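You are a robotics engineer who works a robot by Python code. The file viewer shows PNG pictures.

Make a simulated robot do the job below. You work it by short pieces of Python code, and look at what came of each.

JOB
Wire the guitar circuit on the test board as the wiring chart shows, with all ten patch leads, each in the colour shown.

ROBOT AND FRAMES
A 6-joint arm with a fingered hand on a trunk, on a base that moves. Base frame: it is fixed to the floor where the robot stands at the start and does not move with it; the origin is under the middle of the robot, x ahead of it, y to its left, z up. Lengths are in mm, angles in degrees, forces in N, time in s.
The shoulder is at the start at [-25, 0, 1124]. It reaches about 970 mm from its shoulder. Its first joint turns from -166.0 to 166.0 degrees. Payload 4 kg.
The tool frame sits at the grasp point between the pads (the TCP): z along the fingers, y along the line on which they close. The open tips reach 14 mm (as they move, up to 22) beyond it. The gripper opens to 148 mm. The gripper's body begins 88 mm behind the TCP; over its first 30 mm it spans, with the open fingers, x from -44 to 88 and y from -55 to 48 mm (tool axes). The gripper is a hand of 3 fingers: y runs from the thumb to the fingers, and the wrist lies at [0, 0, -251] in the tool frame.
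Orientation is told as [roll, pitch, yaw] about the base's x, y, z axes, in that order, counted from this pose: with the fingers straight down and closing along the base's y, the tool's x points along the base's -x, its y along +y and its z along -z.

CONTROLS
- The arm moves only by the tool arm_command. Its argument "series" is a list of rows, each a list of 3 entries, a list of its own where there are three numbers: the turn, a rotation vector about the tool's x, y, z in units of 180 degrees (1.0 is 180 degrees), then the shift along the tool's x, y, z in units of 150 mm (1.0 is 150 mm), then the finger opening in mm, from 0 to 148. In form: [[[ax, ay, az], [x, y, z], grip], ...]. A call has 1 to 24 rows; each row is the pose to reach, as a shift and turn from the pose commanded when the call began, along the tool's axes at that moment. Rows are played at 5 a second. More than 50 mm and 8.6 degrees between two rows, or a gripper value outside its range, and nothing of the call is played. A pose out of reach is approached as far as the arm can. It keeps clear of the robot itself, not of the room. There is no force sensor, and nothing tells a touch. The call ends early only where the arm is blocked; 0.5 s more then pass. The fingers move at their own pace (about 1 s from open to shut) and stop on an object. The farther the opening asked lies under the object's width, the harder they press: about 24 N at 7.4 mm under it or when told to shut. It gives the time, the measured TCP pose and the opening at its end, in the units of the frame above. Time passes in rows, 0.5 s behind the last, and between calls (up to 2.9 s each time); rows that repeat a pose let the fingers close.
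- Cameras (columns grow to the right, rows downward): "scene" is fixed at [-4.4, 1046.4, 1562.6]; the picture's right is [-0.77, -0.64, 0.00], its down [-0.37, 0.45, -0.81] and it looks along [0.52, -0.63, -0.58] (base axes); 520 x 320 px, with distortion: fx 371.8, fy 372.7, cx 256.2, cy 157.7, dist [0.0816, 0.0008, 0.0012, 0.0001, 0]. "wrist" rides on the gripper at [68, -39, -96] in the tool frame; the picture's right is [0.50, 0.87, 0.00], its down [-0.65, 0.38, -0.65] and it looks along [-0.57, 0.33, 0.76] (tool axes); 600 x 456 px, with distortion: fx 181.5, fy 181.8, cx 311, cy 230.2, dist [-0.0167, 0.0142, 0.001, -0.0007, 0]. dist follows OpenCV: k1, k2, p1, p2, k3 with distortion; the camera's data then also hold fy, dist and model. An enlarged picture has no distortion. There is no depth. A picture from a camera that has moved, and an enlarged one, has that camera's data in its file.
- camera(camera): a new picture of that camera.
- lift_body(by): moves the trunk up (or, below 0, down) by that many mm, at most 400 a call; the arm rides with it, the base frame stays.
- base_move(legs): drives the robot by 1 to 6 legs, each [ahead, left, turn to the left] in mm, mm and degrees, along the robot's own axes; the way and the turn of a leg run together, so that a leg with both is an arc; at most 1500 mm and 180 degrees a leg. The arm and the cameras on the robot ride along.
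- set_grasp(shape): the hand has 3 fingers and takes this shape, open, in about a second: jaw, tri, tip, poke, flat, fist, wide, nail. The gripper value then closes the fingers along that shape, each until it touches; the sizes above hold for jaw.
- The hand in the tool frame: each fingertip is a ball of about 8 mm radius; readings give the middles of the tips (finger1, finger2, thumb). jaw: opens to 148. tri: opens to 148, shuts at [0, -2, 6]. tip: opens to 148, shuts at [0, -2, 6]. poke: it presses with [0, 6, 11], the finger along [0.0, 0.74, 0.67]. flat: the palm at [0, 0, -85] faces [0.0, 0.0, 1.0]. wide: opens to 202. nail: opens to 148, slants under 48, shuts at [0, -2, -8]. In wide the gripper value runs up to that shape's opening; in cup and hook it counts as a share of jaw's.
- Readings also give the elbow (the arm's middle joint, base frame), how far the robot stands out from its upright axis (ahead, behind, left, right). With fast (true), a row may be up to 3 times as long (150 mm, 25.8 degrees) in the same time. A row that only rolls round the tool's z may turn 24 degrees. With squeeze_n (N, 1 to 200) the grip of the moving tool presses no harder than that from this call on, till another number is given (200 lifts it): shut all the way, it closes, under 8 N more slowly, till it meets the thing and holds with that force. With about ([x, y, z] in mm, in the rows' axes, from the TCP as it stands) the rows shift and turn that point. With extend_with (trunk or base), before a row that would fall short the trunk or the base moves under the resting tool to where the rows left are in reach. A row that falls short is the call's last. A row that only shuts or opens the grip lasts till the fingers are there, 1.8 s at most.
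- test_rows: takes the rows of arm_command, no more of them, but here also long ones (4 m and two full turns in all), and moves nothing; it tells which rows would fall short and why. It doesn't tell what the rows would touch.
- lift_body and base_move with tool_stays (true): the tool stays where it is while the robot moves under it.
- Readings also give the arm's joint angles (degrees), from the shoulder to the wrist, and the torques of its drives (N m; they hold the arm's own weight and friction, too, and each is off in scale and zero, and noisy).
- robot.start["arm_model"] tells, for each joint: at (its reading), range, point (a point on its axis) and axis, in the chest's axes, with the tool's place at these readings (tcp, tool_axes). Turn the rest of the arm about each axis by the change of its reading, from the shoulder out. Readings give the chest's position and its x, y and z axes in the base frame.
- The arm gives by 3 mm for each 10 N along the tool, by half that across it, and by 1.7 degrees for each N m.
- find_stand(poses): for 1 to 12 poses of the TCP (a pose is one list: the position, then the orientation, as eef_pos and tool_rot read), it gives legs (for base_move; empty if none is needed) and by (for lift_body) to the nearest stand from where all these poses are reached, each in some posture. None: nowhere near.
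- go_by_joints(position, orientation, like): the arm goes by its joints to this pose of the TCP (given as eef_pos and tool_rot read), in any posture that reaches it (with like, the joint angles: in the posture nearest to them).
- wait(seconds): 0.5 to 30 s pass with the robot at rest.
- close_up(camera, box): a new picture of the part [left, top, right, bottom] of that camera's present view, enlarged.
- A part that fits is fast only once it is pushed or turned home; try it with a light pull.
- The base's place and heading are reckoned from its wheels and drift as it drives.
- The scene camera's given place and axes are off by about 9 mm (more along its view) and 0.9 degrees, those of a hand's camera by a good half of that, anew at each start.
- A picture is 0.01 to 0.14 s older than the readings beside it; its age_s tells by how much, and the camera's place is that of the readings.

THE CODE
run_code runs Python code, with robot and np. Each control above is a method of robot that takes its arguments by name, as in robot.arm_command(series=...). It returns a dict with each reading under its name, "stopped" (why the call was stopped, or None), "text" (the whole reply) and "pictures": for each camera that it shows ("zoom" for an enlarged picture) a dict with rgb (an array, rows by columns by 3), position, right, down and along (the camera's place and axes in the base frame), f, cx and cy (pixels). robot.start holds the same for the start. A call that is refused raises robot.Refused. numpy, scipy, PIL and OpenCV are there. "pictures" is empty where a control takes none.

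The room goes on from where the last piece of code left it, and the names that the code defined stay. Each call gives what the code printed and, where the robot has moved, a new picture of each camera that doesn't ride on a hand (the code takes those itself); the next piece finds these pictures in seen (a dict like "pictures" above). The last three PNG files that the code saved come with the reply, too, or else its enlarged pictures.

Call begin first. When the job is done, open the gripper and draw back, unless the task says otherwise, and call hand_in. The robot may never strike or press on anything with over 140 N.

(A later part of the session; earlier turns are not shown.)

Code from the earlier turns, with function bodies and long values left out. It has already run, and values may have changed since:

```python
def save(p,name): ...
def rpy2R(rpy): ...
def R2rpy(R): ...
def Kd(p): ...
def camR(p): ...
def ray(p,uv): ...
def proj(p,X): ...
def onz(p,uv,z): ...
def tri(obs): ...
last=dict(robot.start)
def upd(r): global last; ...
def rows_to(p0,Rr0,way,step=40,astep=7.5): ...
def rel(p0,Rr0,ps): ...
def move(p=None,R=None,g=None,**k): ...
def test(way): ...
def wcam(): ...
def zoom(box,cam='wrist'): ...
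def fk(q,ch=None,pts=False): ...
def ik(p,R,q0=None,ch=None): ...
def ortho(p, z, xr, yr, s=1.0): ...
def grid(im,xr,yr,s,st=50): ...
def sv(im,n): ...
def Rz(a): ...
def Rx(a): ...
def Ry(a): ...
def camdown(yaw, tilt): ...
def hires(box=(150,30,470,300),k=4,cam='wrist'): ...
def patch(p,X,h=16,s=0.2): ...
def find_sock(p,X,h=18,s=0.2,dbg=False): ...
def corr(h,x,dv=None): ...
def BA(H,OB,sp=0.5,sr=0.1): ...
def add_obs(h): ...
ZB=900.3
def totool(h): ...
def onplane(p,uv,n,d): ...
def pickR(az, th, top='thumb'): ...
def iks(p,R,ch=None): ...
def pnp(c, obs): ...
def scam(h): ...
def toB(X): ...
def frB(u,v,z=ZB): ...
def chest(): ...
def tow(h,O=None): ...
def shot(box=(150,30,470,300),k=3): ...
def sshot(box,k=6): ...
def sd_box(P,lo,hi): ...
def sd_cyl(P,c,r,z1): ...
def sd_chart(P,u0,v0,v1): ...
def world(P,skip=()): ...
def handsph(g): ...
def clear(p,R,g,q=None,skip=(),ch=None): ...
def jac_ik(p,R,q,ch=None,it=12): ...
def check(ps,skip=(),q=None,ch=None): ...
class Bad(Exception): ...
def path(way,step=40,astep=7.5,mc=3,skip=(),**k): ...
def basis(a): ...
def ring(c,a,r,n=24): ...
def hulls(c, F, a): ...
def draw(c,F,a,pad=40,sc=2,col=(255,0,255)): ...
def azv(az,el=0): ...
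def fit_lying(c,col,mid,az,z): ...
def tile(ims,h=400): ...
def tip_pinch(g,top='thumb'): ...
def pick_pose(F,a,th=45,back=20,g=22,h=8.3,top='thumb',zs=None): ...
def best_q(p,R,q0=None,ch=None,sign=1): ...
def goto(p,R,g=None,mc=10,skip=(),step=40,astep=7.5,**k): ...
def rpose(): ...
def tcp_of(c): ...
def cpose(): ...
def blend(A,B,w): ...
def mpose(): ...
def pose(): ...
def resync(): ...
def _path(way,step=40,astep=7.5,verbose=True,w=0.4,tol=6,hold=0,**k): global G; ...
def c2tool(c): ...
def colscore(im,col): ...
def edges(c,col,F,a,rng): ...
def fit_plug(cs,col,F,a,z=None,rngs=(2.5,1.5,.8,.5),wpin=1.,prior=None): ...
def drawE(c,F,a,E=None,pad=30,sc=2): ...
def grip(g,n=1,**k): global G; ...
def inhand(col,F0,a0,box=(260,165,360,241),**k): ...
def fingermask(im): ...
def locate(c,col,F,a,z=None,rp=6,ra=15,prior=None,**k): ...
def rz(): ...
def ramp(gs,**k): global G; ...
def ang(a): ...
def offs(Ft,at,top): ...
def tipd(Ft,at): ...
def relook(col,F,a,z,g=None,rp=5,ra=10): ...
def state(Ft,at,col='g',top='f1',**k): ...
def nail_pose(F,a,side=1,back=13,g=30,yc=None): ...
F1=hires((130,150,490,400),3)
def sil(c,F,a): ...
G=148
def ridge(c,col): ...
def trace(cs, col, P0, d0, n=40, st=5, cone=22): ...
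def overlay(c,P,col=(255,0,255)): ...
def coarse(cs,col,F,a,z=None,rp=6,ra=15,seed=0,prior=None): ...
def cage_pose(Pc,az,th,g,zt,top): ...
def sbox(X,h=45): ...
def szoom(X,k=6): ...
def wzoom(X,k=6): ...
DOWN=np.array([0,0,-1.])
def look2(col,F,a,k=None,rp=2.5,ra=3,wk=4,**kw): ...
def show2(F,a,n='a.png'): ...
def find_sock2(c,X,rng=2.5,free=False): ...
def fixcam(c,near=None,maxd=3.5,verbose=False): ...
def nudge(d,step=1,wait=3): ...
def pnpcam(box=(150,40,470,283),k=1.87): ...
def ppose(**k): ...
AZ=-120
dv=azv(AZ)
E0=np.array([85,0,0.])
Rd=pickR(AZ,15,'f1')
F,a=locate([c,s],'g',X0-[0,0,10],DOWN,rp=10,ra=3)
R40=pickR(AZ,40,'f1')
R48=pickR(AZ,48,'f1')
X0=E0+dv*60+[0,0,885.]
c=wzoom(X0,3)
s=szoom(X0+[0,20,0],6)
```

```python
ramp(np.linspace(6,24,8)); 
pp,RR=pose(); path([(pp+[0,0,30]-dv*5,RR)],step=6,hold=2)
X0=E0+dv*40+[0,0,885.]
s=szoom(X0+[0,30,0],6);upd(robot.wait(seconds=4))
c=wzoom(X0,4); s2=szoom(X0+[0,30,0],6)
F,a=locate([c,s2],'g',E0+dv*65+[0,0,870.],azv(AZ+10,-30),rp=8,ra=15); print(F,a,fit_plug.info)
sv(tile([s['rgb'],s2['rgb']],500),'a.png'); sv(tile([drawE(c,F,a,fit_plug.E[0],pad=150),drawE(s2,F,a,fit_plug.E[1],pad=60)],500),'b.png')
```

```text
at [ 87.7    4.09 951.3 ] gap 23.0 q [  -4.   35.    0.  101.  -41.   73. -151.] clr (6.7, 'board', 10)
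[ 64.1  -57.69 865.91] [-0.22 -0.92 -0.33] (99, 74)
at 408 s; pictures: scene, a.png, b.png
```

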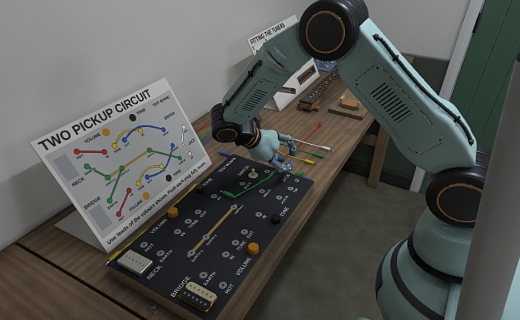

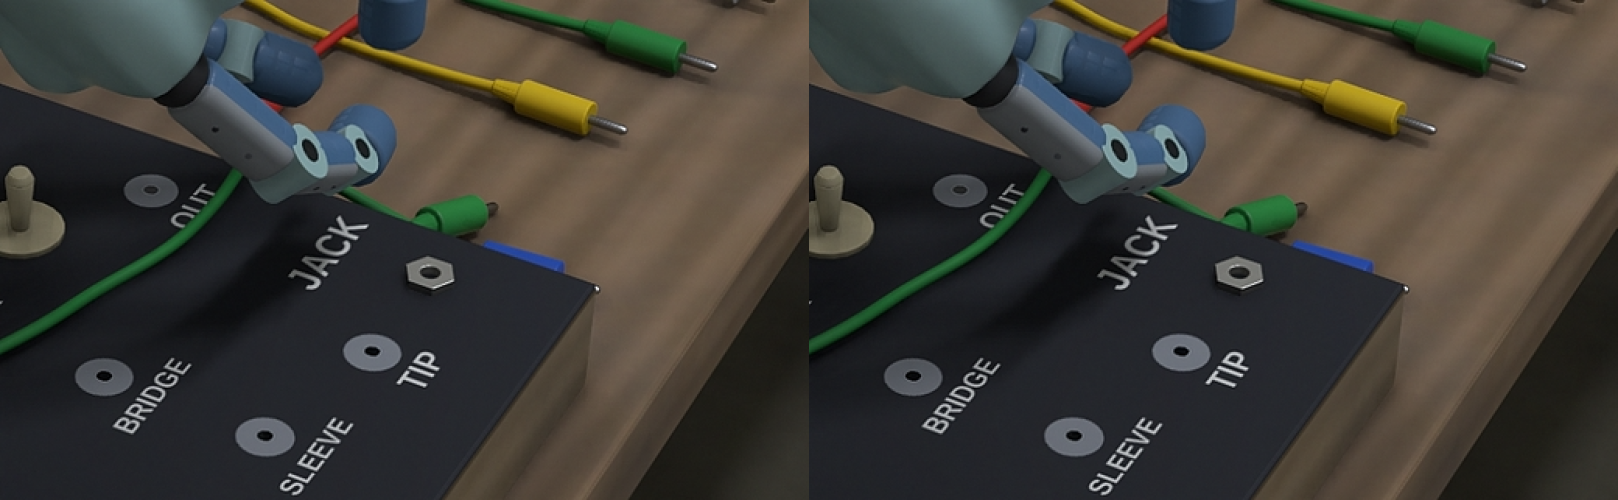

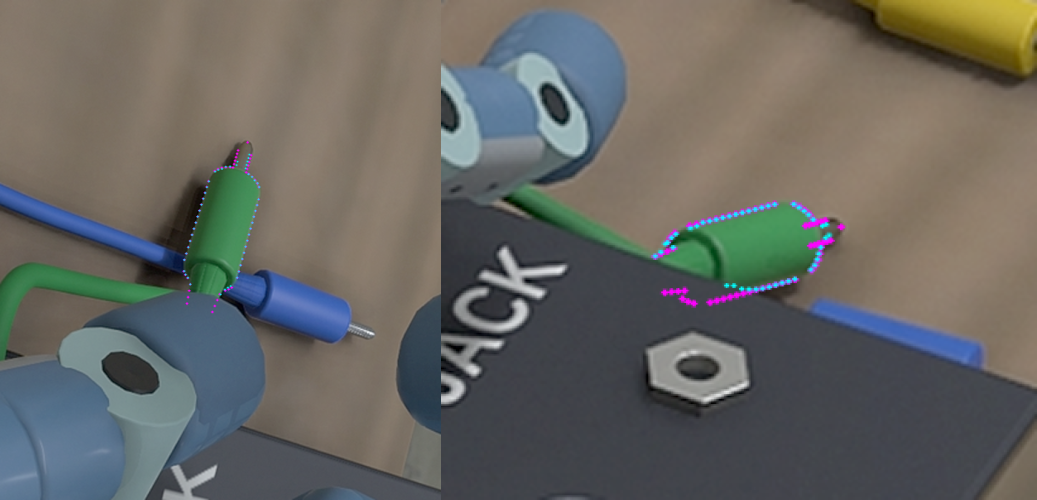

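```python
path([(pose()[0]+[0,0,50],pose()[1])])
goto((170,130,1010),camdown(20,15),130,hold=2)
def topview(xr,yr,z=ZB+3,s=.4,box=(130,20,490,300),k=3,n='a.png',st=20):
    c=shot(box,k); sv(grid(ortho(c,z,xr,yr,s),xr,yr,s,st),n); return c
c=topview((20,340),(-100,320))
```

```text
at [  87.67    4.15 1001.01] gap 23.1 q [  -4.   29.    0.  101.  -40.   77. -155.] clr (55.5, 'jack', 10)
at [ 169.86  130.04 1010.54] gap 130.3 q [ -2.  28.   0.  86.  -6.  73. -77.] clr (54.4, 'board', 10)
at 413 s; pictures: scene, a.png
```

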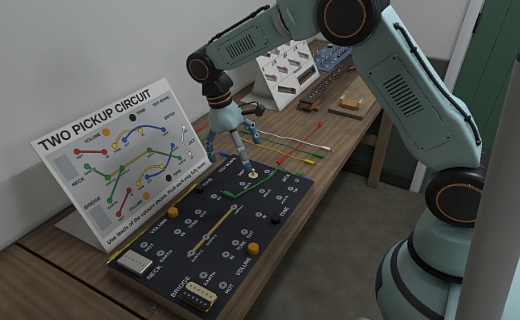

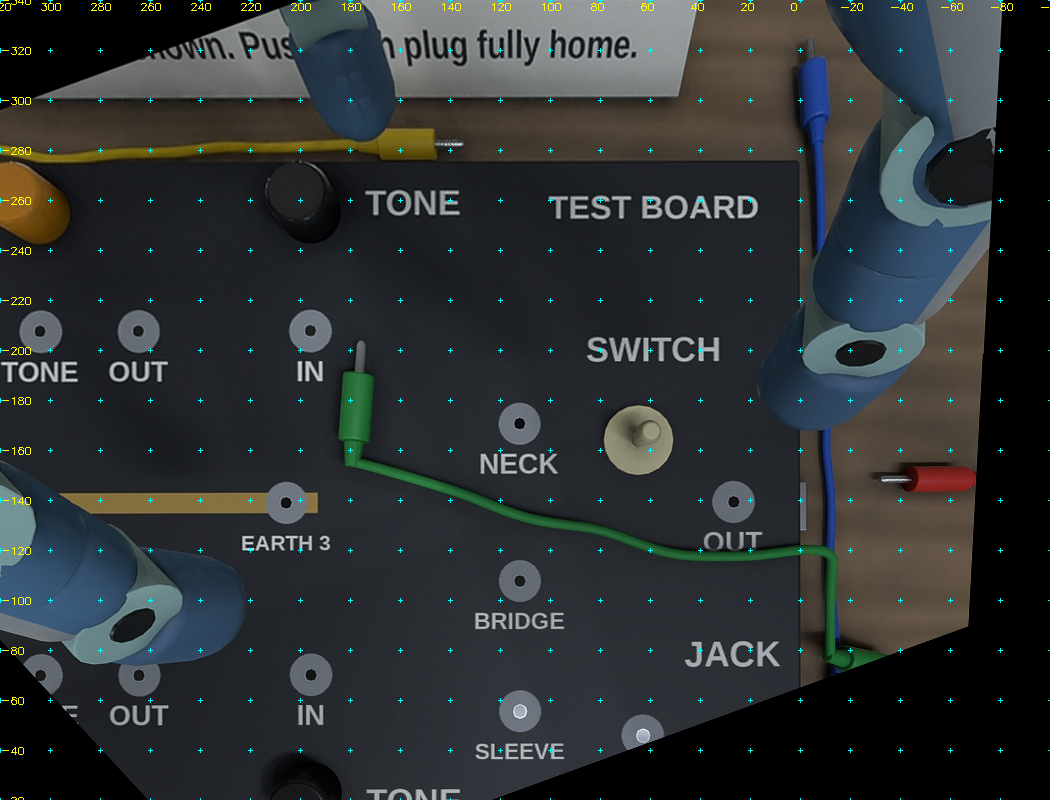

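```python
T=totool(F1)
for uv in [(343,125),(134,181)]: print('thumb',onplane(T,uv,np.array([1.,0,0]),9))
for uv in [(745,129),(967,180)]:
    X=onplane(T,uv,np.array([.5,-.866,0]),9); print('f1 r,z',X@[.866,.5,0],X[2])
SHAPE='jaw'
def shape(s):
    global SHAPE,G
    upd(robot.set_grasp(shape=s));SHAPE=s;G=last['finger_gap']
def handsph(g,sh=None):
    out=[];r=g/2+8;sh=sh or SHAPE
    for a in (30,150,270):
        e=np.array([np.cos(np.radians(a)),np.sin(np.radians(a)),0]);ez=np.array([0,0,1.])
        J=[(r,6,8.5),(r+14-max(0,g-40)*.13,-12-max(0,g-40)*.05,9.5),(47.5+(g-16)*.32*(1-max(0,g-40)*.002),-40,11),(40,-90,12)]
        if sh=='nail' and g<=48: J=[(r,-8.5,8.5),(r+21,-18,9.5),(60+(g-30)*.3,-43,11),(40,-90,12)]
        for i in range(3):
            for t in np.linspace(0,1,4)[:-1]:
                j=np.array(J[i])*(1-t)+np.array(J[i+1])*t; out.append(np.r_[e*j[0]+ez*j[1],j[2]])
        out.append(np.r_[e*38-ez*100,17])
    out+=[[0,0,-125,46],[0,0,-165,42],[0,0,-205,42],[0,0,-251,62],[72,-41.5,-102,15],[82,-47,-115,16],[55,-32,-118,10]]
    return np.array(out,float)
def azof(a): return np.degrees(np.arctan2(a[1],a[0]))
def nailR(az,phi): return Rz(az)@np.diag([1.,-1,-1])@Rz(-phi)
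def nail_pose(F,a,phi,back=13):
    R=nailR(azof(a),phi); at=np.array([np.cos(np.radians(phi)),np.sin(np.radians(phi)),0])
    single=min((30,150,270),key=lambda f:abs(np.cos(np.radians(f-phi))));off=4.5*np.array([np.cos(np.radians(single)),np.sin(np.radians(single)),0])
    M=F-a*back; return np.array([M[0],M[1],F[2]-6])-R@off,R
F,a=locate(c,'g',np.array([190,177,ZB+6]),azv(-3),z=ZB+6); print(F,a,fit_plug.info)
for phi in range(0,360,60):
    p,R=nail_pose(F,a,phi); q=best_q(p,R); q2=best_q(np.array([100,-55,915.]),nailR(-90,phi))
    SHAPE='nail';cl=clear(p,R,30,skip=('board',))[:2];SHAPE='jaw'
    print(phi,None if q is None else q.round(),None if q2 is None else q2.round(),cl)
```

```text
thumb [  9.   -44.02 -15.08]
thumb [  9.   -60.51 -43.56]
f1 r,z 43.04243800554774 -15.894088452160233
f1 r,z 60.857557836857445 -44.082634780317186
[189.07 175.66 906.62] [ 1.   -0.08  0.03] (63, 59)
0 [ -4.  30.   0. 102.  -1.  40.  99.] [ 24.  26.   0. 109.   5.  38. 151.] [(40.3, 'bench', 0), (45.6, 'tN', 4)]
60 [ -6.  31.   0. 102.  -1.  40.  40.] [ 24.  26.   0. 109.   5.  38.  91.] [(16.1, 'tN', 4), (40.3, 'bench', 0)]
120 [ -4.  30.   0. 102.  -1.  40. -21.] [ 24.  26.   0. 109.   5.  38.  31.] [(40.3, 'bench', 0), (45.6, 'tN', 14)]
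180 [ -5.  31.   0. 102.  -1.  40. -80.] [ 24.  26.   0. 109.   5.  38. -29.] [(16.1, 'tN', 14), (40.3, 'bench', 0)]
240 [  -4.   30.    0.  102.   -1.   40. -141.] [ 24.  26.   0. 109.   5.  38. -89.] [(40.3, 'bench', 0), (45.6, 'tN', 24)]
300 [ -5.  31.   0. 102.  -1.  40. 160.] [  24.   26.    0.  109.    5.   38. -149.] [(16.1, 'tN', 24), (40.3, 'bench', 0)]
at 413 s; pictures: none, as the robot has not moved
```

```python
def nail_pick(col,F,a,phi,zs,approach=True,skip=()):
    a=np.array([a[0],a[1],0]);a/=np.linalg.norm(a);F=np.array([F[0],F[1],zs+6])
    if SHAPE!='nail': shape('nail')
    p,R=nail_pose(F,a,phi)
    if approach: goto(p+[0,0,55],R,30,verbose=False)
    path([(p+[0,0,14],R,30)],hold=2,w=.6,step=15,verbose=False,skip=skip)
    c=fixcam(wzoom(F-a*8,5),F); F2,a2=locate(c,col,F,a,z=zs+6,rp=3,ra=5); print('  refit',F2-F,round(azof(a2)-azof(a),1),fit_plug.info)
    if fit_plug.info[1]<22: sv(drawE(c,F2,a2,fit_plug.E[0]),'a.png'); raise Bad('poor fit')
    F,a=F2,a2;a[2]=0;a/=np.linalg.norm(a);F[2]=zs+6;p,R=nail_pose(F,a,phi)
    _path([(p+[0,0,6],R,30)],hold=1,w=0);t0_=last['joint torques']
    for dz in (3,1,-.5,-2):
        _path([(p+[0,0,dz],R)],w=0); t=last['joint torques']; dt=t[1]-t0_[1]+t[3]-t0_[3]
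        if dt>3.0: break
    print('  down',dz,round(dt,1),cpose()[0]-p)
    grip(0,1,squeeze_n=5); pp,RR=cpose(); ims=[shot((255,165,365,249),5.4)['rgb']]
    _path([(p+[0,0,10],R)],w=0,step=6,hold=2)
    c=c2tool(shot((255,165,365,249),5.4)); ph=np.radians(phi+(17 if phi%120==0 else -17));at=np.array([np.cos(ph),np.sin(ph),.2]);at/=np.linalg.norm(at)
    Ft,at=locate(c,col,at*7+[0,0,-1],at,rp=3,ra=10); print('  held',Ft,at,fit_plug.info,tipd(Ft,at),*rz())
    sv(np.hstack(ims+[c['rgb']]),'a.png')
    if last['finger_gap']<8: raise Bad('missed')
    return Ft,at
Ft,at=nail_pick('g',F,a,240,ZB)
```

```text
refit [ 0.4   0.47 -0.01] 0.7 (45, 43)
  down -0.5 3.8 [-0.95 -1.13  1.67]
  held [  3.33  -8.11 -23.36] [ 0.1  -0.77 -0.62] (47, 41) [12.7 11.2 12.5] r [15.9 11.  11.8] z [ -9.5 -10.  -10.5] 14.2 422.2
at 422 s; pictures: scene, a.png
```

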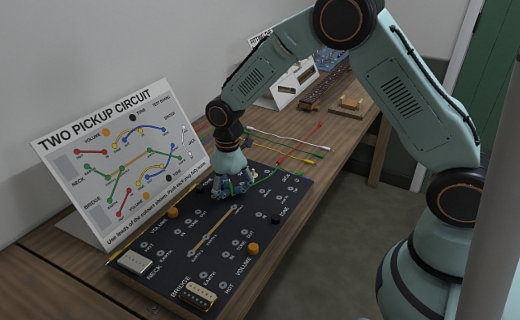

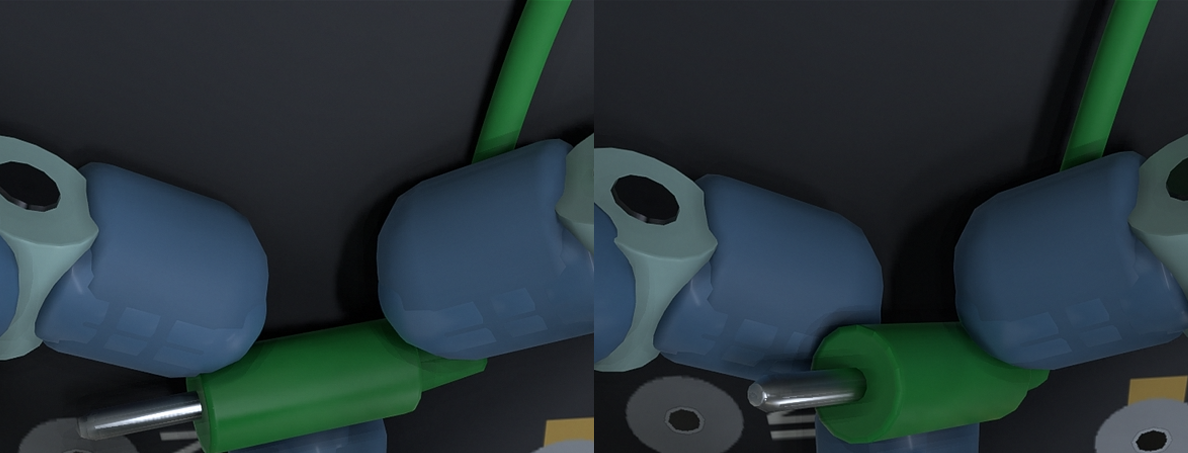

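```python
pp,RR=pose()
_path([(pp-[0,0,7.5],RR)],w=0,step=3); ramp(np.linspace(14,34,10),squeeze_n=5); path([(pp+[0,0,12],RR)],step=8,hold=2,mc=-3)
c=fixcam(wzoom(F-a*8,4),F); F,a=locate(c,'g',F,a,z=ZB+6,rp=6,ra=15); print(F,a,fit_plug.info); sv(drawE(c,F,a,fit_plug.E[0],pad=100),'b.png')
def nail_pose(F,a,phi,back=None,dphi=0):
    back=BACK if back is None else back
    R=nailR(azof(a),phi+DPHI*(1 if phi%120==0 else -1))
    single=min((30,150,270),key=lambda f:abs(np.cos(np.radians(f-phi))));off=LAT*np.array([np.cos(np.radians(single)),np.sin(np.radians(single)),0])
    M=F-a*back; return np.array([M[0],M[1],F[2]-6])-R@off,R
BACK=19;DPHI=0;LAT=4.5
def nail_pick(col,F,a,phi,zs,approach=True,skip=(),sq=5):
    a=np.array([a[0],a[1],0]);a/=np.linalg.norm(a);F=np.array([F[0],F[1],zs+6])
    if SHAPE!='nail': shape('nail')
    p,R=nail_pose(F,a,phi)
    if approach: goto(p+[0,0,45],R,30,verbose=False,skip=skip)
    path([(p+[0,0,16],R,30)],hold=2,w=.6,step=15,verbose=False,skip=skip)
    c=fixcam(wzoom(F-a*8,5),F); F2,a2=locate(c,col,F,a,z=zs+6,rp=3,ra=5); print('  refit',F2-F,round(azof(a2)-azof(a),1),fit_plug.info)
    if fit_plug.info[1]<22: sv(drawE(c,F2,a2,fit_plug.E[0]),'a.png'); raise Bad('poor fit')
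    F,a=F2,a2;a[2]=0;a/=np.linalg.norm(a);F[2]=zs+6;p,R=nail_pose(F,a,phi); p=p+(pose()[0]-tcp_of(c)[0])*[.7,.7,0]
    _path([(p+[0,0,6],R,30)],hold=1,w=0);t0_=last['joint torques']
    for dz in (3,1,-.5,-2):
        _path([(p+[0,0,dz],R)],w=0); t=last['joint torques']; dt=t[1]-t0_[1]+t[3]-t0_[3]
        if dt>3.0: break
    print('  down',dz,round(dt,1),cpose()[0]-p); box=(255,168,365,252)
    ims=[shot(box,5.4)['rgb']]; Ft,at=R.T@(F-p-[0,0,1.7]),R.T@a
    grip(0,1,squeeze_n=sq); print('  ',*rz()); ims.append(shot(box,5.4)['rgb'])
    _path([(p+[0,0,22],R)],w=0,step=6,hold=2)
    c=c2tool(shot(box,5.4)); M=Ft-at*12+[0,0,-4]; at=at+[0,0,.6];at/=np.linalg.norm(at)
    Ft,at=locate(c,col,M+at*12,at,rp=4,ra=20); print('  held',Ft,at,ang(at),fit_plug.info,tipd(Ft,at),*rz())
    sv(np.hstack(ims+[c['rgb']]),'a.png')
    if last['finger_gap']<8: raise Bad('missed')
    return Ft,at
assert fit_plug.info[1]>25
Ft,at=nail_pick('g',F,a,240,ZB,approach=False)
```

```text
at [175.65 171.74 922.33] gap 33.6 q [  -5.   28.    0.  102.   -1.   42. -142.] clr (9.0, 'board', 20)
[178.93 158.16 905.28] [ 0.83 -0.55  0.  ] (53, 46)
  refit [ 0.49  0.1  -0.97] -0.4 (35, 35)
  down -2 3.4 [ 0.15 -0.08 -0.03]
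   r [20.7 15.8 16. ] z [-8.1 -7.4 -8.2] 20.3 431.2
  held [-19.09 -16.19  -3.7 ] [-0.67 -0.74  0.07] 85.8 (45, 34) [10.  10.9 12.8] r [16.6 14.1 12.9] z [-8.8 -8.8 -8.6] 16.2 432.7
at 433 s; pictures: scene, b.png, a.png
```

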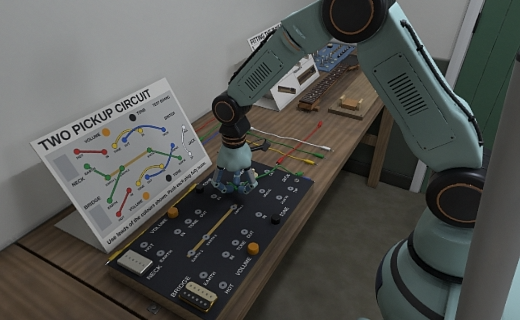

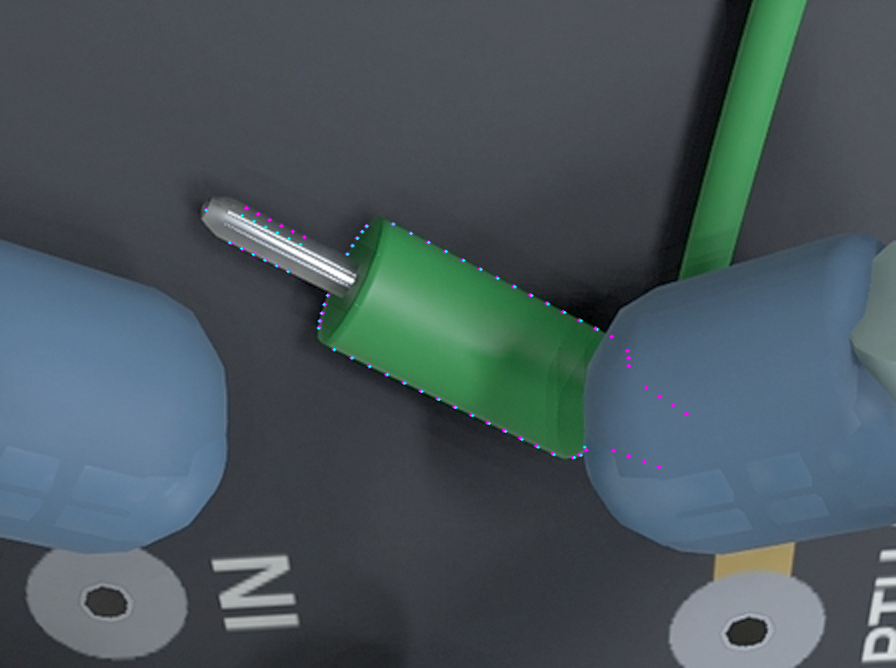

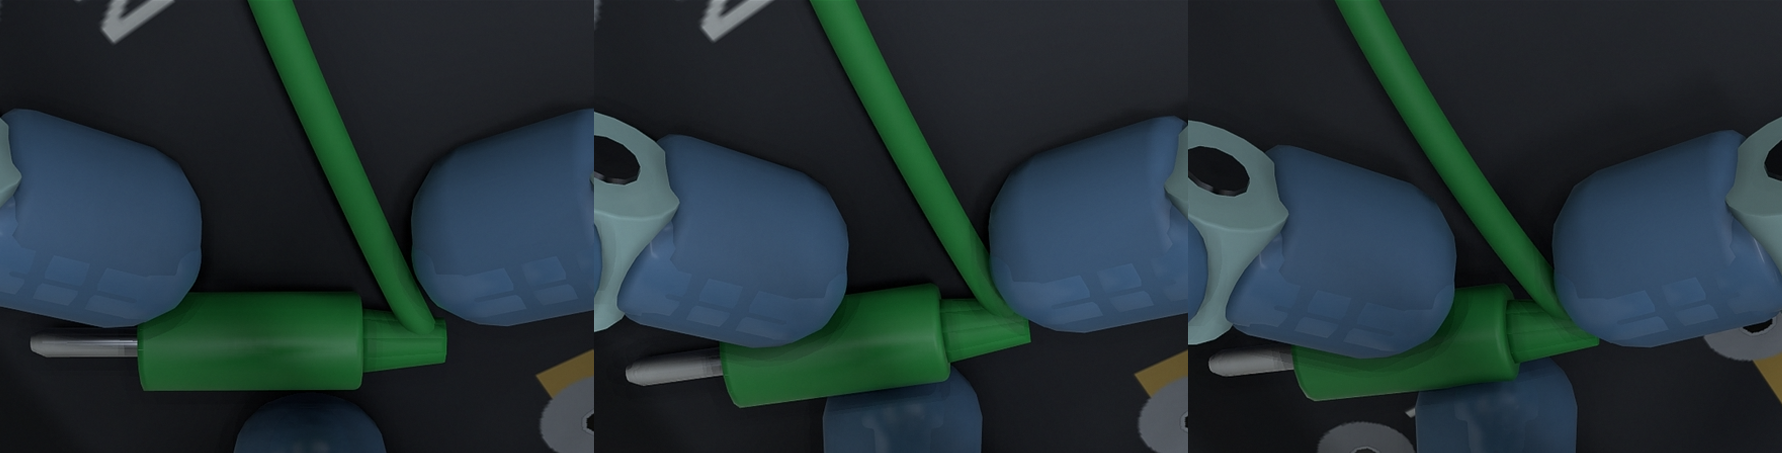

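```python
def set_down(col,Ft,at,Fw,az,zs,via=()):
    # lay a nail-held plug at Fw (front face), pin toward az
    R=nailR(az,azof(at)); M=Ft-at*13; Mw=np.array([Fw[0],Fw[1],0])-azv(az)*13; p=Mw-R@M; p[2]=zs+3
    path(list(via)+[(p+[0,0,14],R)],step=12,astep=6,verbose=False); _path([(p,R)],w=0,step=4)
    ramp(np.linspace(G if G>5 else 14,34,10),squeeze_n=5); path([(p+[0,0,20],R)],step=8,hold=2,mc=-3,verbose=False)
    F=np.array([Fw[0],Fw[1],zs+6]);a=azv(az)
    c=fixcam(wzoom(F-a*8,4),F); F,a=locate(c,col,F,a,z=zs+6,rp=6,ra=15); print('  lies',F,azof(a),fit_plug.info); sv(drawE(c,F,a,fit_plug.E[0],pad=100),'b.png')
    if fit_plug.info[1]<22: raise Bad('poor fit')
    return F,a
for azt in (80,): print(best_q(np.array([160,230,910.]),nailR(azt,azof(at))))
pp,RR=pose(); print(RR@at, last['joint angles'])
```

```text
[-11.32  28.53   0.   104.15  -2.36  39.77 153.55]
[ 0.92 -0.38 -0.07] [-4.0, 26.5, 0.0, 105.6, -0.9, 40.1, -112.7]
at 433 s; pictures: none, as the robot has not moved
```

```python
path([((150,120,1010),RR),((130,60,1130),RR),((130,60,1240),RR)],step=25)
Rl=nailR(-90,azof(at))
goto((135,390,1240),Rl,step=25,astep=5); upd(robot.wait(seconds=3))
s=sshot((100,20,330,300),2); 
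via=[((135,390,1195),Rl),((135,360,1130),Rl),((135,290,1040),Rl),((135,220,970),Rl)]
F,a=set_down('g',Ft,at,(135,150),-90,ZB,via)
s2=sshot((100,130,330,320),3); sv(tile([s['rgb'],s2['rgb']],560),'a.png')
```

```text
at [ 129.62   59.58 1240.43] gap 14.4 q [  10.    6.    0.   81.    1.   86. -127.] clr (43.9, 'board', 10)
at [ 134.91  390.38 1240.2 ] gap 14.4 q [-32.  17.   0.  67.  -4.  90. -17.] clr (317.1, 'switch', 20)
  lies [126.89 149.23 906.29] -84.79752275087351 (33, 33)
at 458 s; pictures: scene, b.png, a.png
```

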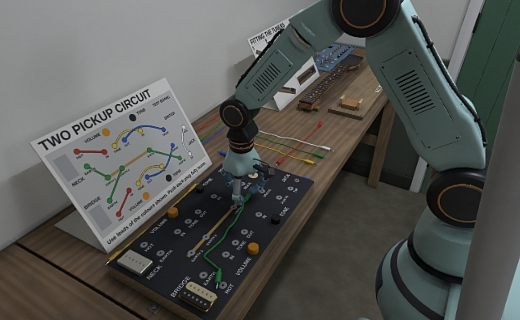

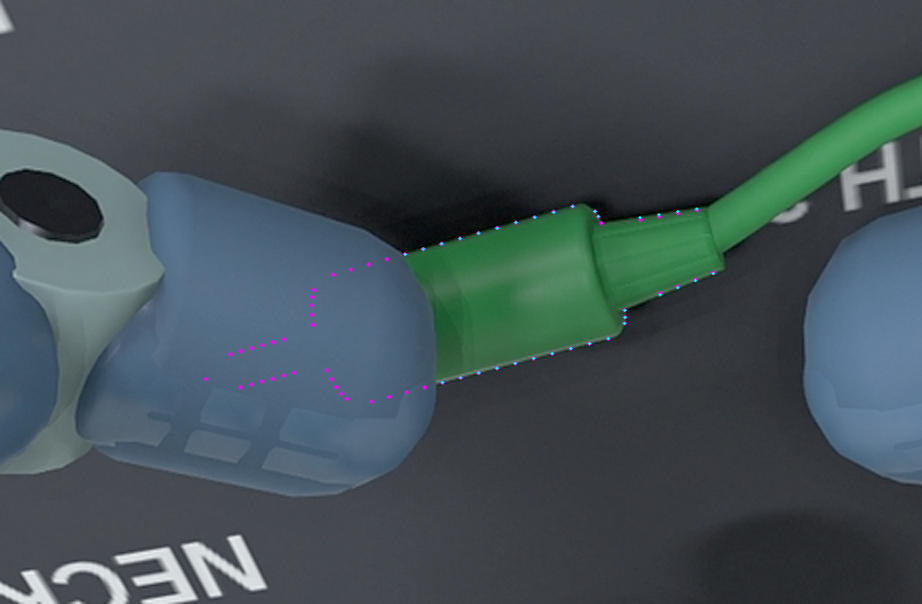

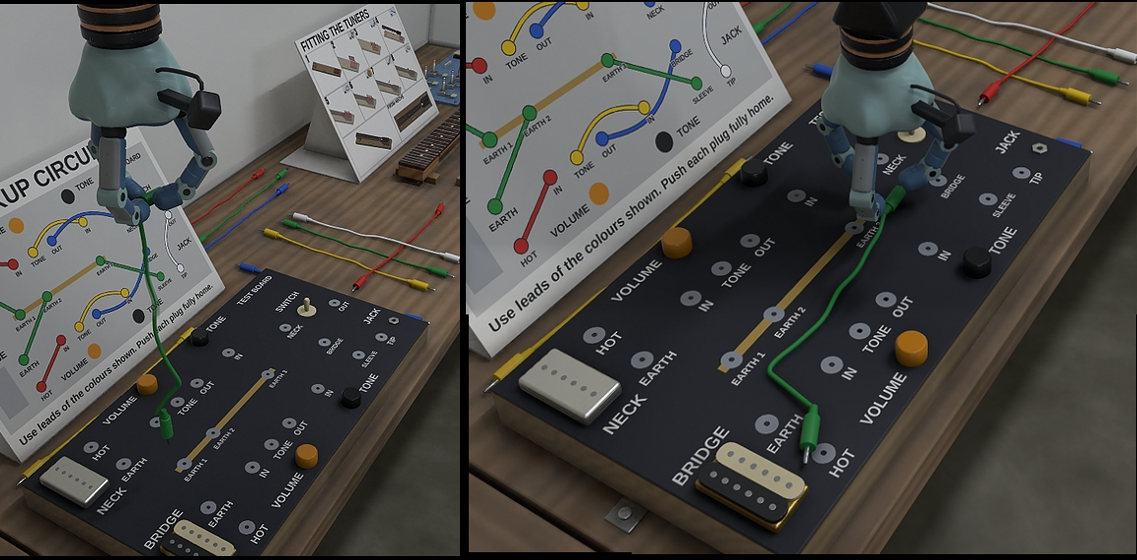

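```python
BACK=18
Ft,at=nail_pick('g',F,a,300,ZB)
```

```text
refit [ 0.82 -1.6  -1.37] 3.4 (65, 50)
  down -2 4.1 [ 0.38  0.72 -0.99]
   r [17.2 16.  16.6] z [-8.5 -8.  -7.9] 17.9 465.2
  held [ 13.8  -13.55  -9.45] [ 0.59 -0.78 -0.22] 102.8 (50, 41) [12.9  9.7 12.3] r [15.3 12.2 14.7] z [-9.1 -8.8 -9.7] 14.2 466.6
at 467 s; pictures: scene, a.png
```

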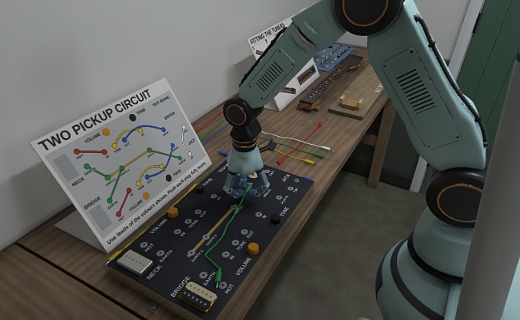

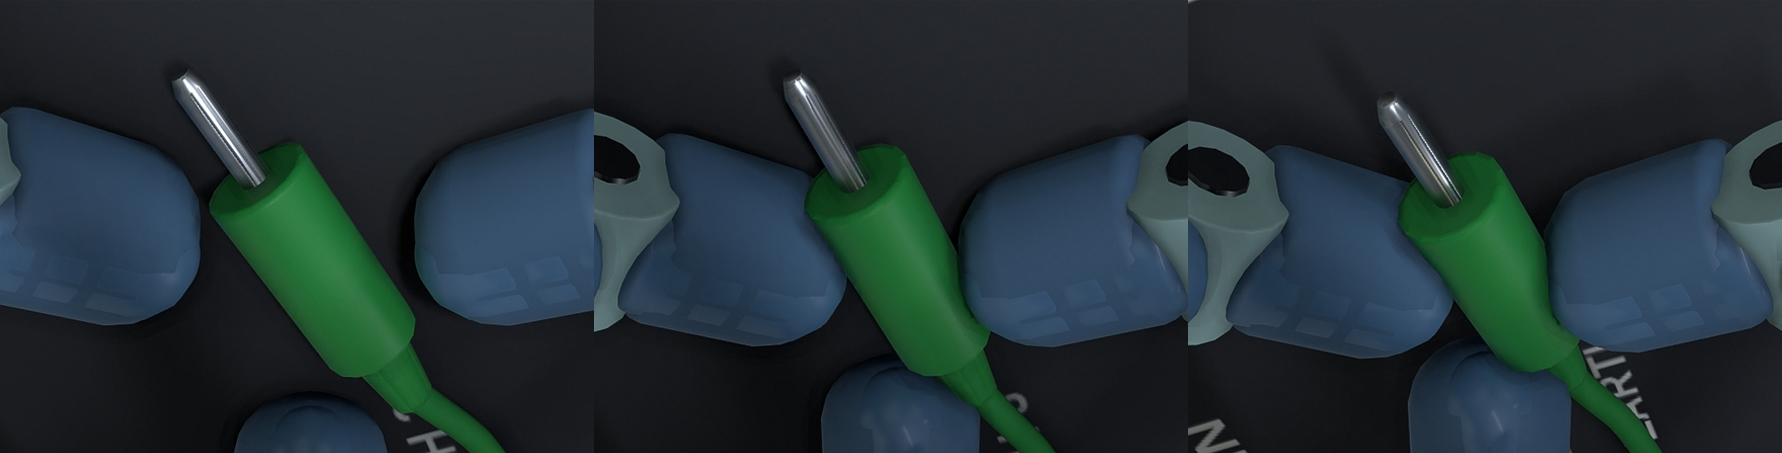

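```python
def drape_pose(Ft,at,J,az,beta):
    R=Rz(az)@Ry(beta)@Rz(-az)@nailR(az,azof(at)); return np.array(J,float)-R@(Ft-at*34),R
U0=100
p1,R1=drape_pose(Ft,at,(U0,60,ZB+35),-90,0); p2,R2=drape_pose(Ft,at,(U0,-25,ZB+25),-90,30); p3,R3=drape_pose(Ft,at,(U0,-32,ZB+3),-90,45)
print(R3@at,clear(p3,R3,34)[:3],best_q(p3,R3))
path([(p1,R1),(p2,R2),(p3,R3)],step=10,astep=4,hold=2)
X0=np.array([U0,-50,885.]); s=szoom(X0+[0,20,0],6)
ramp(np.linspace(14,36,12),squeeze_n=5)
path([(p3+[0,-8,12],R3),(p3+[0,-15,50],R3)],step=6,hold=2)
c=wzoom(X0,4); s2=szoom(X0+[0,20,0],6)
F,a=locate([c,s2],'g',np.array([U0,-55,872.]),azv(-90,-45),rp=8,ra=15); print(F,a,fit_plug.info)
sv(tile([s['rgb'],s2['rgb']],500),'a.png'); sv(tile([drawE(c,F,a,fit_plug.E[0],pad=150),drawE(s2,F,a,fit_plug.E[1],pad=60)],500),'b.png')
```

```text
[ 0.   -0.85 -0.53] [(9.0, 'bench', 23), (24.9, 'board', 10), (61.5, 'jack', 1)] [ 38.14  47.19   0.    88.1   38.44  76.37 169.97]
Traceback (most recent call last):
  File "code76", line 7, in <module>
    path([(p1,R1),(p2,R2),(p3,R3)],step=10,astep=4,hold=2)
    ~~~~^^^^^^^^^^^^^^^^^^^^^^^^^^^^^^^^^^^^^^^^^^^^^^^^^^
  File "code22", line 74, in path
    if we>2 or worst[0]<mc or q[3]<12: raise Bad(f'refused: reach {we:.1f} clear {worst} jump {jump:.0f} q {q}')
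                                       ^^^^^^^^^^^^^^^^^^^^^^^^^^^^^^^^^^^^^^^^^^^^^^^^^^^^^^^^^^^^^^^^^^^^^^^^^
Bad: refused: reach 66.4 clear (18.6, 'bench', 23) jump 7 q [  38.14   47.2     0.     88.08   38.43   76.38 -171.  ]
at 467 s; pictures: none, as the robot has not moved
```

```python
AZ=-115
p1,R1=drape_pose(Ft,at,(U0,60,ZB+35),AZ,0); p2,R2=drape_pose(Ft,at,(U0,-25,ZB+25),AZ,30); p3,R3=drape_pose(Ft,at,(U0,-32,ZB+3),AZ,45)
print(R3@at,clear(p3,R3,34)[:3],best_q(p3,R3))
path([(p1,R1),(p2,R2),(p3,R3)],step=10,astep=4,hold=2)
X0=np.array([U0,-50,885.]); s=szoom(X0+[0,20,0],6)
ramp(np.linspace(14,36,12),squeeze_n=5)
path([(p3+azv(AZ)*8+[0,0,12],R3),(p3+azv(AZ)*15+[0,0,50],R3)],step=6,hold=2)
c=wzoom(X0,4); s2=szoom(X0+[0,20,0],6)
F,a=locate([c,s2],'g',np.array([U0-10,-55,872.]),azv(AZ,-45),rp=8,ra=15); print(F,a,fit_plug.info)
sv(tile([s['rgb'],s2['rgb']],500),'a.png'); sv(tile([drawE(c,F,a,fit_plug.E[0],pad=150),drawE(s2,F,a,fit_plug.E[1],pad=60)],500),'b.png')
```

```text
[-0.36 -0.77 -0.53] [(9.0, 'bench', 23), (27.4, 'board', 3), (41.7, 'jack', 3)] None
Traceback (most recent call last):
  File "code77", line 5, in <module>
    path([(p1,R1),(p2,R2),(p3,R3)],step=10,astep=4,hold=2)
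    ~~~~^^^^^^^^^^^^^^^^^^^^^^^^^^^^^^^^^^^^^^^^^^^^^^^^^^
  File "code22", line 74, in path
    if we>2 or worst[0]<mc or q[3]<12: raise Bad(f'refused: reach {we:.1f} clear {worst} jump {jump:.0f} q {q}')
                                       ^^^^^^^^^^^^^^^^^^^^^^^^^^^^^^^^^^^^^^^^^^^^^^^^^^^^^^^^^^^^^^^^^^^^^^^^^
Bad: refused: reach 58.6 clear (18.6, 'bench', 23) jump 8 q [  42.39   40.7     0.    104.47   55.14   63.07 -171.  ]
at 467 s; pictures: none, as the robot has not moved
```

```python
print(last['joint angles'])
for AZ in (-75,-90,-105,-120):
    for b in (15,25,35):
        p3,R3=drape_pose(Ft,at,(U0,-32,ZB+3),AZ,b); q,e=jac_ik(p3,R3,np.array([30,35,0,100,20,50,-150.]),it=40); print(AZ,b,q.round(),round(e,1))
```

```text
[-4.4, 22.9, 0.0, 112.2, -1.0, 37.2, -124.8]
-75 15 [  28.   34.    0.  100.   18.   52. -171.] 46.3
-75 25 [  31.   39.    0.   93.   23.   63. -171.] 63.8
-75 35 [  33.   45.    0.   86.   27.   73. -171.] 74.1
-90 15 [  29.   32.    0.  103.   23.   48. -171.] 12.3
-90 25 [  33.   36.    0.   99.   30.   57. -171.] 38.5
-90 35 [  36.   42.    0.   93.   35.   67. -171.] 55.5
-105 15 [  30.   30.    0.  107.   27.   43. -165.] 0.1
-105 25 [  35.   34.    0.  105.   37.   51. -171.] 15.7
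-105 35 [  38.   38.    0.  101.   43.   60. -171.] 41.5
-120 15 [  31.   28.    0.  112.   32.   38. -155.] 0.1
-120 25 [  35.   31.    0.  111.   44.   44. -170.] 0.0
-120 35 [  40.   35.    0.  110.   53.   52. -171.] 33.0
at 467 s; pictures: none, as the robot has not moved
```

```python
AZ=-108
p1,R1=drape_pose(Ft,at,(U0,60,ZB+35),AZ,0); p2,R2=drape_pose(Ft,at,(U0,-25,ZB+25),AZ,10); p3,R3=drape_pose(Ft,at,(U0,-32,ZB+1),AZ,16)
print(R3@at,clear(p3,R3,34)[:3],best_q(p3,R3))
path([(p1,R1),(p2,R2),(p3,R3)],step=10,astep=4,hold=2)
X0=np.array([U0,-50,885.]); s=szoom(X0+[0,20,0],6)
ramp(np.linspace(14,36,12),squeeze_n=5)
path([(p3+[0,0,12],R3),(p3+azv(AZ)*5+[0,0,50],R3)],step=6,hold=2,mc=0)
c=wzoom(X0,4); s2=szoom(X0+[0,20,0],6)
F,a=locate([c,s2],'g',np.array([U0-10,-55,872.]),azv(AZ,-45),rp=8,ra=15); print(F,a,fit_plug.info)
sv(tile([s['rgb'],s2['rgb']],500),'a.png'); sv(tile([drawE(c,F,a,fit_plug.E[0],pad=150),drawE(s2,F,a,fit_plug.E[1],pad=60)],500),'b.png')
```

```text
[-0.31 -0.95 -0.05] [(19.4, 'board', 12), (29.5, 'bench', 20), (46.3, 'jack', 3)] [  30.86   30.37    0.    108.04   29.29   42.89 -164.29]
at [ 98.69 -44.89 896.52] gap 14.7 q [  31.   30.    0.  108.   30.   42. -164.] clr (22.9, 'board', 20)
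at [ 96.93 -50.03 945.43] gap 35.6 q [  32.   25.    0.  107.   26.   48. -161.] clr (23.5, 'board', 11)
[ 91.28 -58.8  869.09] [-0.13 -0.82 -0.55] (116, 90)
at 478 s; pictures: scene, a.png, b.png
```

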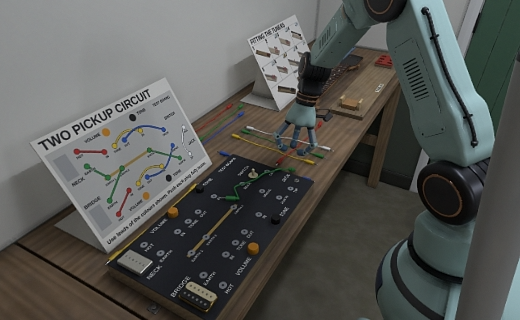

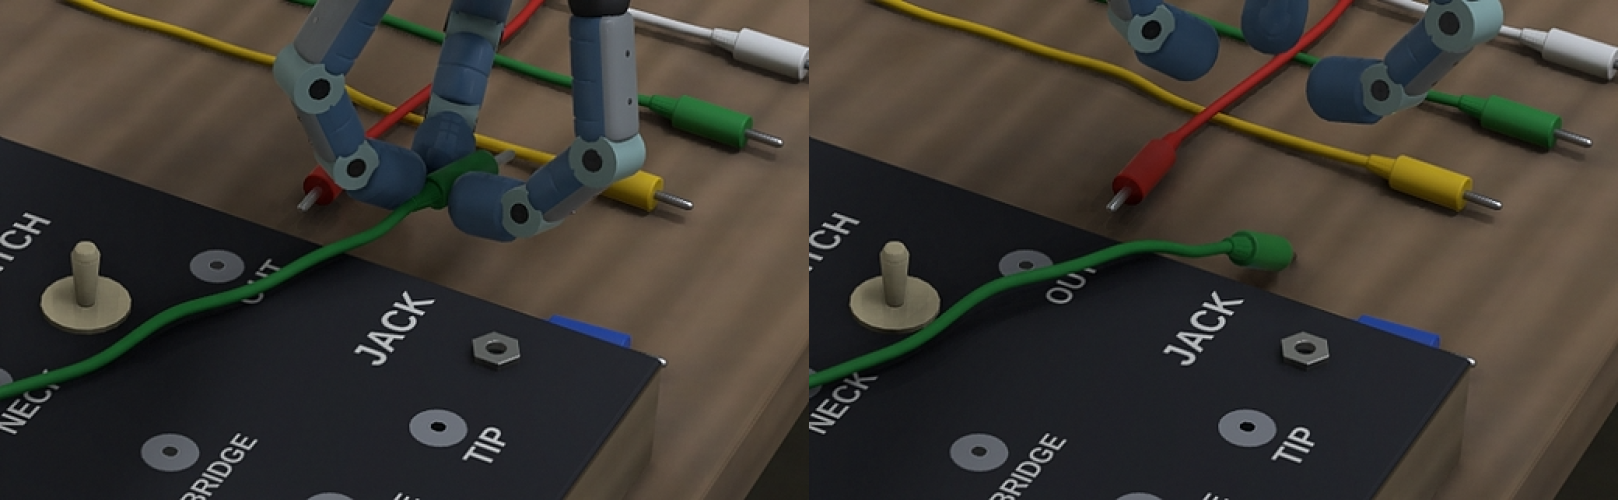

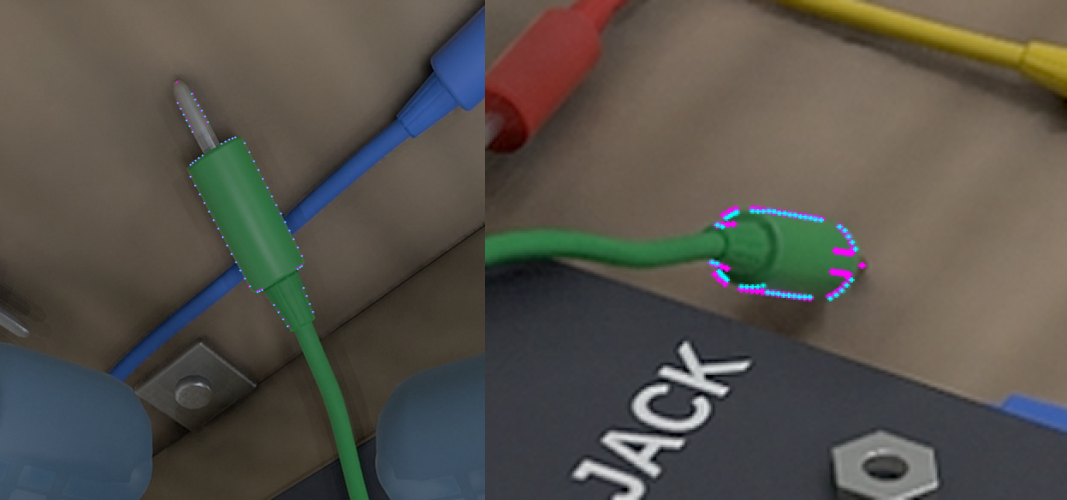

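```python
def conc_pose(C,az,th,top): R=pickR(az,th,top); return C-R[:,2]*6,R
shape('jaw'); grip(26,2)
SG=19.
az=azof(a); C=F-a*SG
for th in (20,25,30,35,40):
    p,R=conc_pose(C,az,th,'thumb'); print(th,clear(p,R,24)[:3],best_q(p,R).round())
```

```text
20 [(-3.2, 'board', 5), (6.9, 'jack', 6), (7.4, 'bench', 0)] [ 12.  28.   0. 115. -35.  33. -64.]
25 [(-6.9, 'board', 5), (3.4, 'jack', 6), (6.6, 'bench', 0)] [  9.  29.   0. 115. -43.  36. -54.]
30 [(-10.6, 'board', 5), (0.8, 'jack', 6), (5.8, 'bench', 0)] [  6.  31.   0. 115. -50.  39. -46.]
35 [(-12.3, 'board', 5), (-0.6, 'jack', 6), (5.1, 'bench', 0)] [  4.  32.   0. 114. -55.  43. -39.]
40 [(-13.6, 'board', 5), (-1.6, 'jack', 6), (4.4, 'bench', 0)] [  2.  34.   0. 114. -59.  48. -34.]
at 482 s; pictures: scene
```

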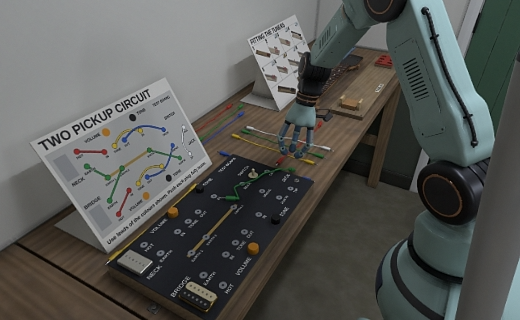

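```python
nrm=np.cross(a,np.cross([0,0,1.],a));nrm/=np.linalg.norm(nrm)
SG=16.5; C=F-a*SG+nrm*1.5; th=14; top='thumb'
p,R=conc_pose(C,az,th,top); print(clear(p,R,22)[:3],nrm)
goto(p+[0,-5,45],R,22,hold=2)
path([(p+[0,-3,18],R)],hold=1,w=.6,step=12)
c=wzoom(F-a*10,5); F2_,a2=locate(c,'g',F,a,rp=2,ra=3); print(F2_,a2,fit_plug.info)
path([(p,R)],hold=1,w=0,step=5,mc=0); print(last['joint torques'])
box=(255,160,365,244); ims=[c['rgb'],shot(box,5.4)['rgb']]
ramp(list(np.linspace(22,14,10))+[14]*2,squeeze_n=4); print(*rz()); ims.append(shot(box,5.4)['rgb'])
sv(tile(ims,450),'a.png')
```

```text
[(3.5, 'board', 5), (8.4, 'bench', 0), (13.9, 'jack', 6)] [-0.09 -0.55  0.83]
at [ 93.85 -49.46 929.89] gap 21.5 q [ 16.  23.   0. 113. -20.  37. -82.] clr (35.5, 'board', 1)
at [ 92.79 -47.81 903.16] gap 21.5 q [ 16.  26.   0. 114. -22.  33. -80.] clr (16.8, 'board', 4)
[ 90.9  -60.68 869.91] [-0.12 -0.81 -0.57] (50, 42)
at [ 93.53 -44.63 885.32] gap 21.5 q [ 15.  28.   0. 114. -24.  30. -77.] clr (3.5, 'board', 5)
[1.76, -17.89, -0.29, -5.28, -0.29, 0.1, 0.02]
r [13.9 15.  13.6] z [4.2 4.3 5.4] 18.2 488.4
at 488 s; pictures: scene, a.png
```

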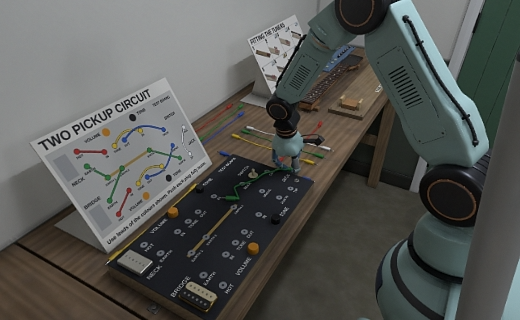

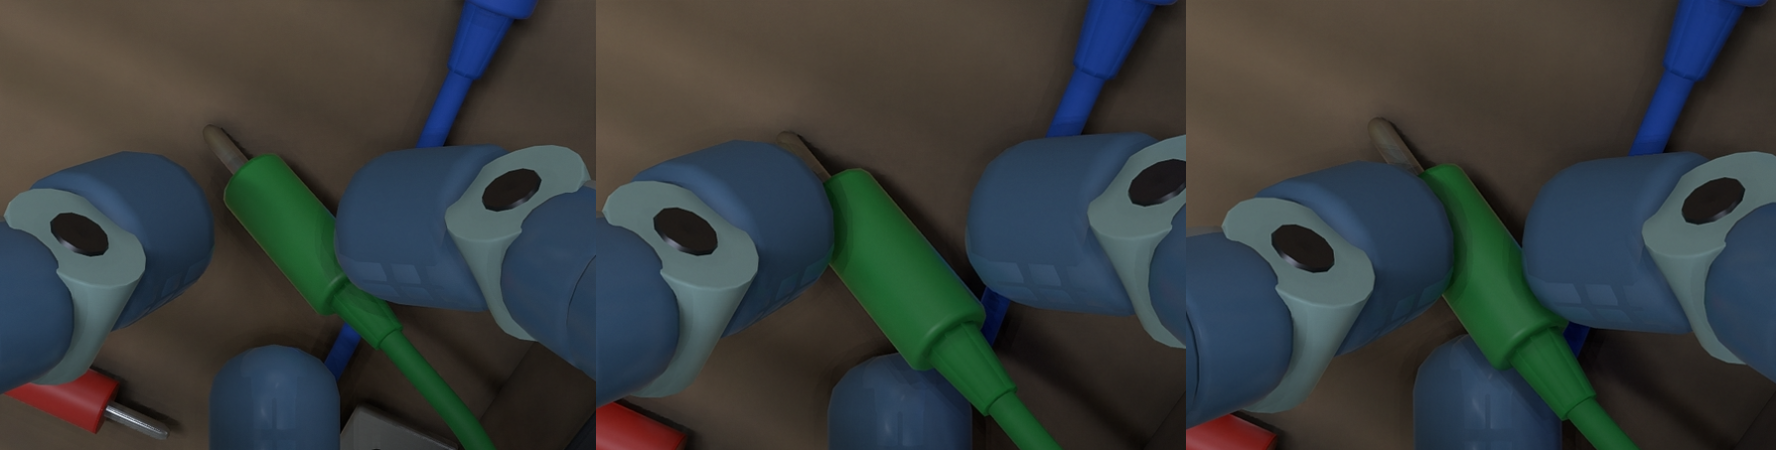

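```python
def ih(col,Ft,at,rp=3,ra=8,pr=True):
    c=c2tool(shot((260,162,360,238),6)); Ft,at=locate(c,col,Ft,at,rp=rp,ra=ra); ih.c=c
    t=np.array(last['fingertips']); 
    if pr: print('  ',Ft,at,'ang',ang(at),'s',((t-Ft)@at).round(1),'d',tipd(Ft,at),fit_plug.info,*rz())
    return Ft,at
pp,RR=cpose(); Ft,at=RR.T@(F2_-pp),RR.T@a2
grip(0,2,squeeze_n=4); Ft,at=ih('g',Ft,at); ims=[ih.c['rgb']]
_path([(p+[0,-8,10],R)],w=0,step=4,hold=2); Ft,at=ih('g',Ft,at); ims.append(ih.c['rgb'])
for sq in (9,):
    grip(0,6,squeeze_n=sq); Ft,at=ih('g',Ft,at); ims.append(ih.c['rgb'])
sv(np.hstack(ims),'a.png')
```

```text
[  1.43 -11.01  19.77] [ 0.07 -0.67  0.74] ang 42.0 s [-22.7 -24.3  -9.2] d [12.6 12.  12.9] (38, 35) r [13.9 13.6 14.5] z [4.2 4.  4.4] 18.2 489.2
   [  1.56 -10.54  21.22] [ 0.09 -0.67  0.74] ang 42.2 s [-23.2 -25.3 -10.6] d [12.8 11.9 12.3] (34, 31) r [13.9 14.2 12.7] z [4.2 4.5 5.2] 16.1 490.9
   [ 0.7  -9.28 22.29] [ 0.03 -0.58  0.82] ang 35.3 s [-23.4 -24.1 -14.7] d [11.2 10.4 12.8] (29, 24) r [12.6 11.9 11.2] z [4.3 4.  2.9] 15.7 492.6
at 493 s; pictures: scene, a.png
```

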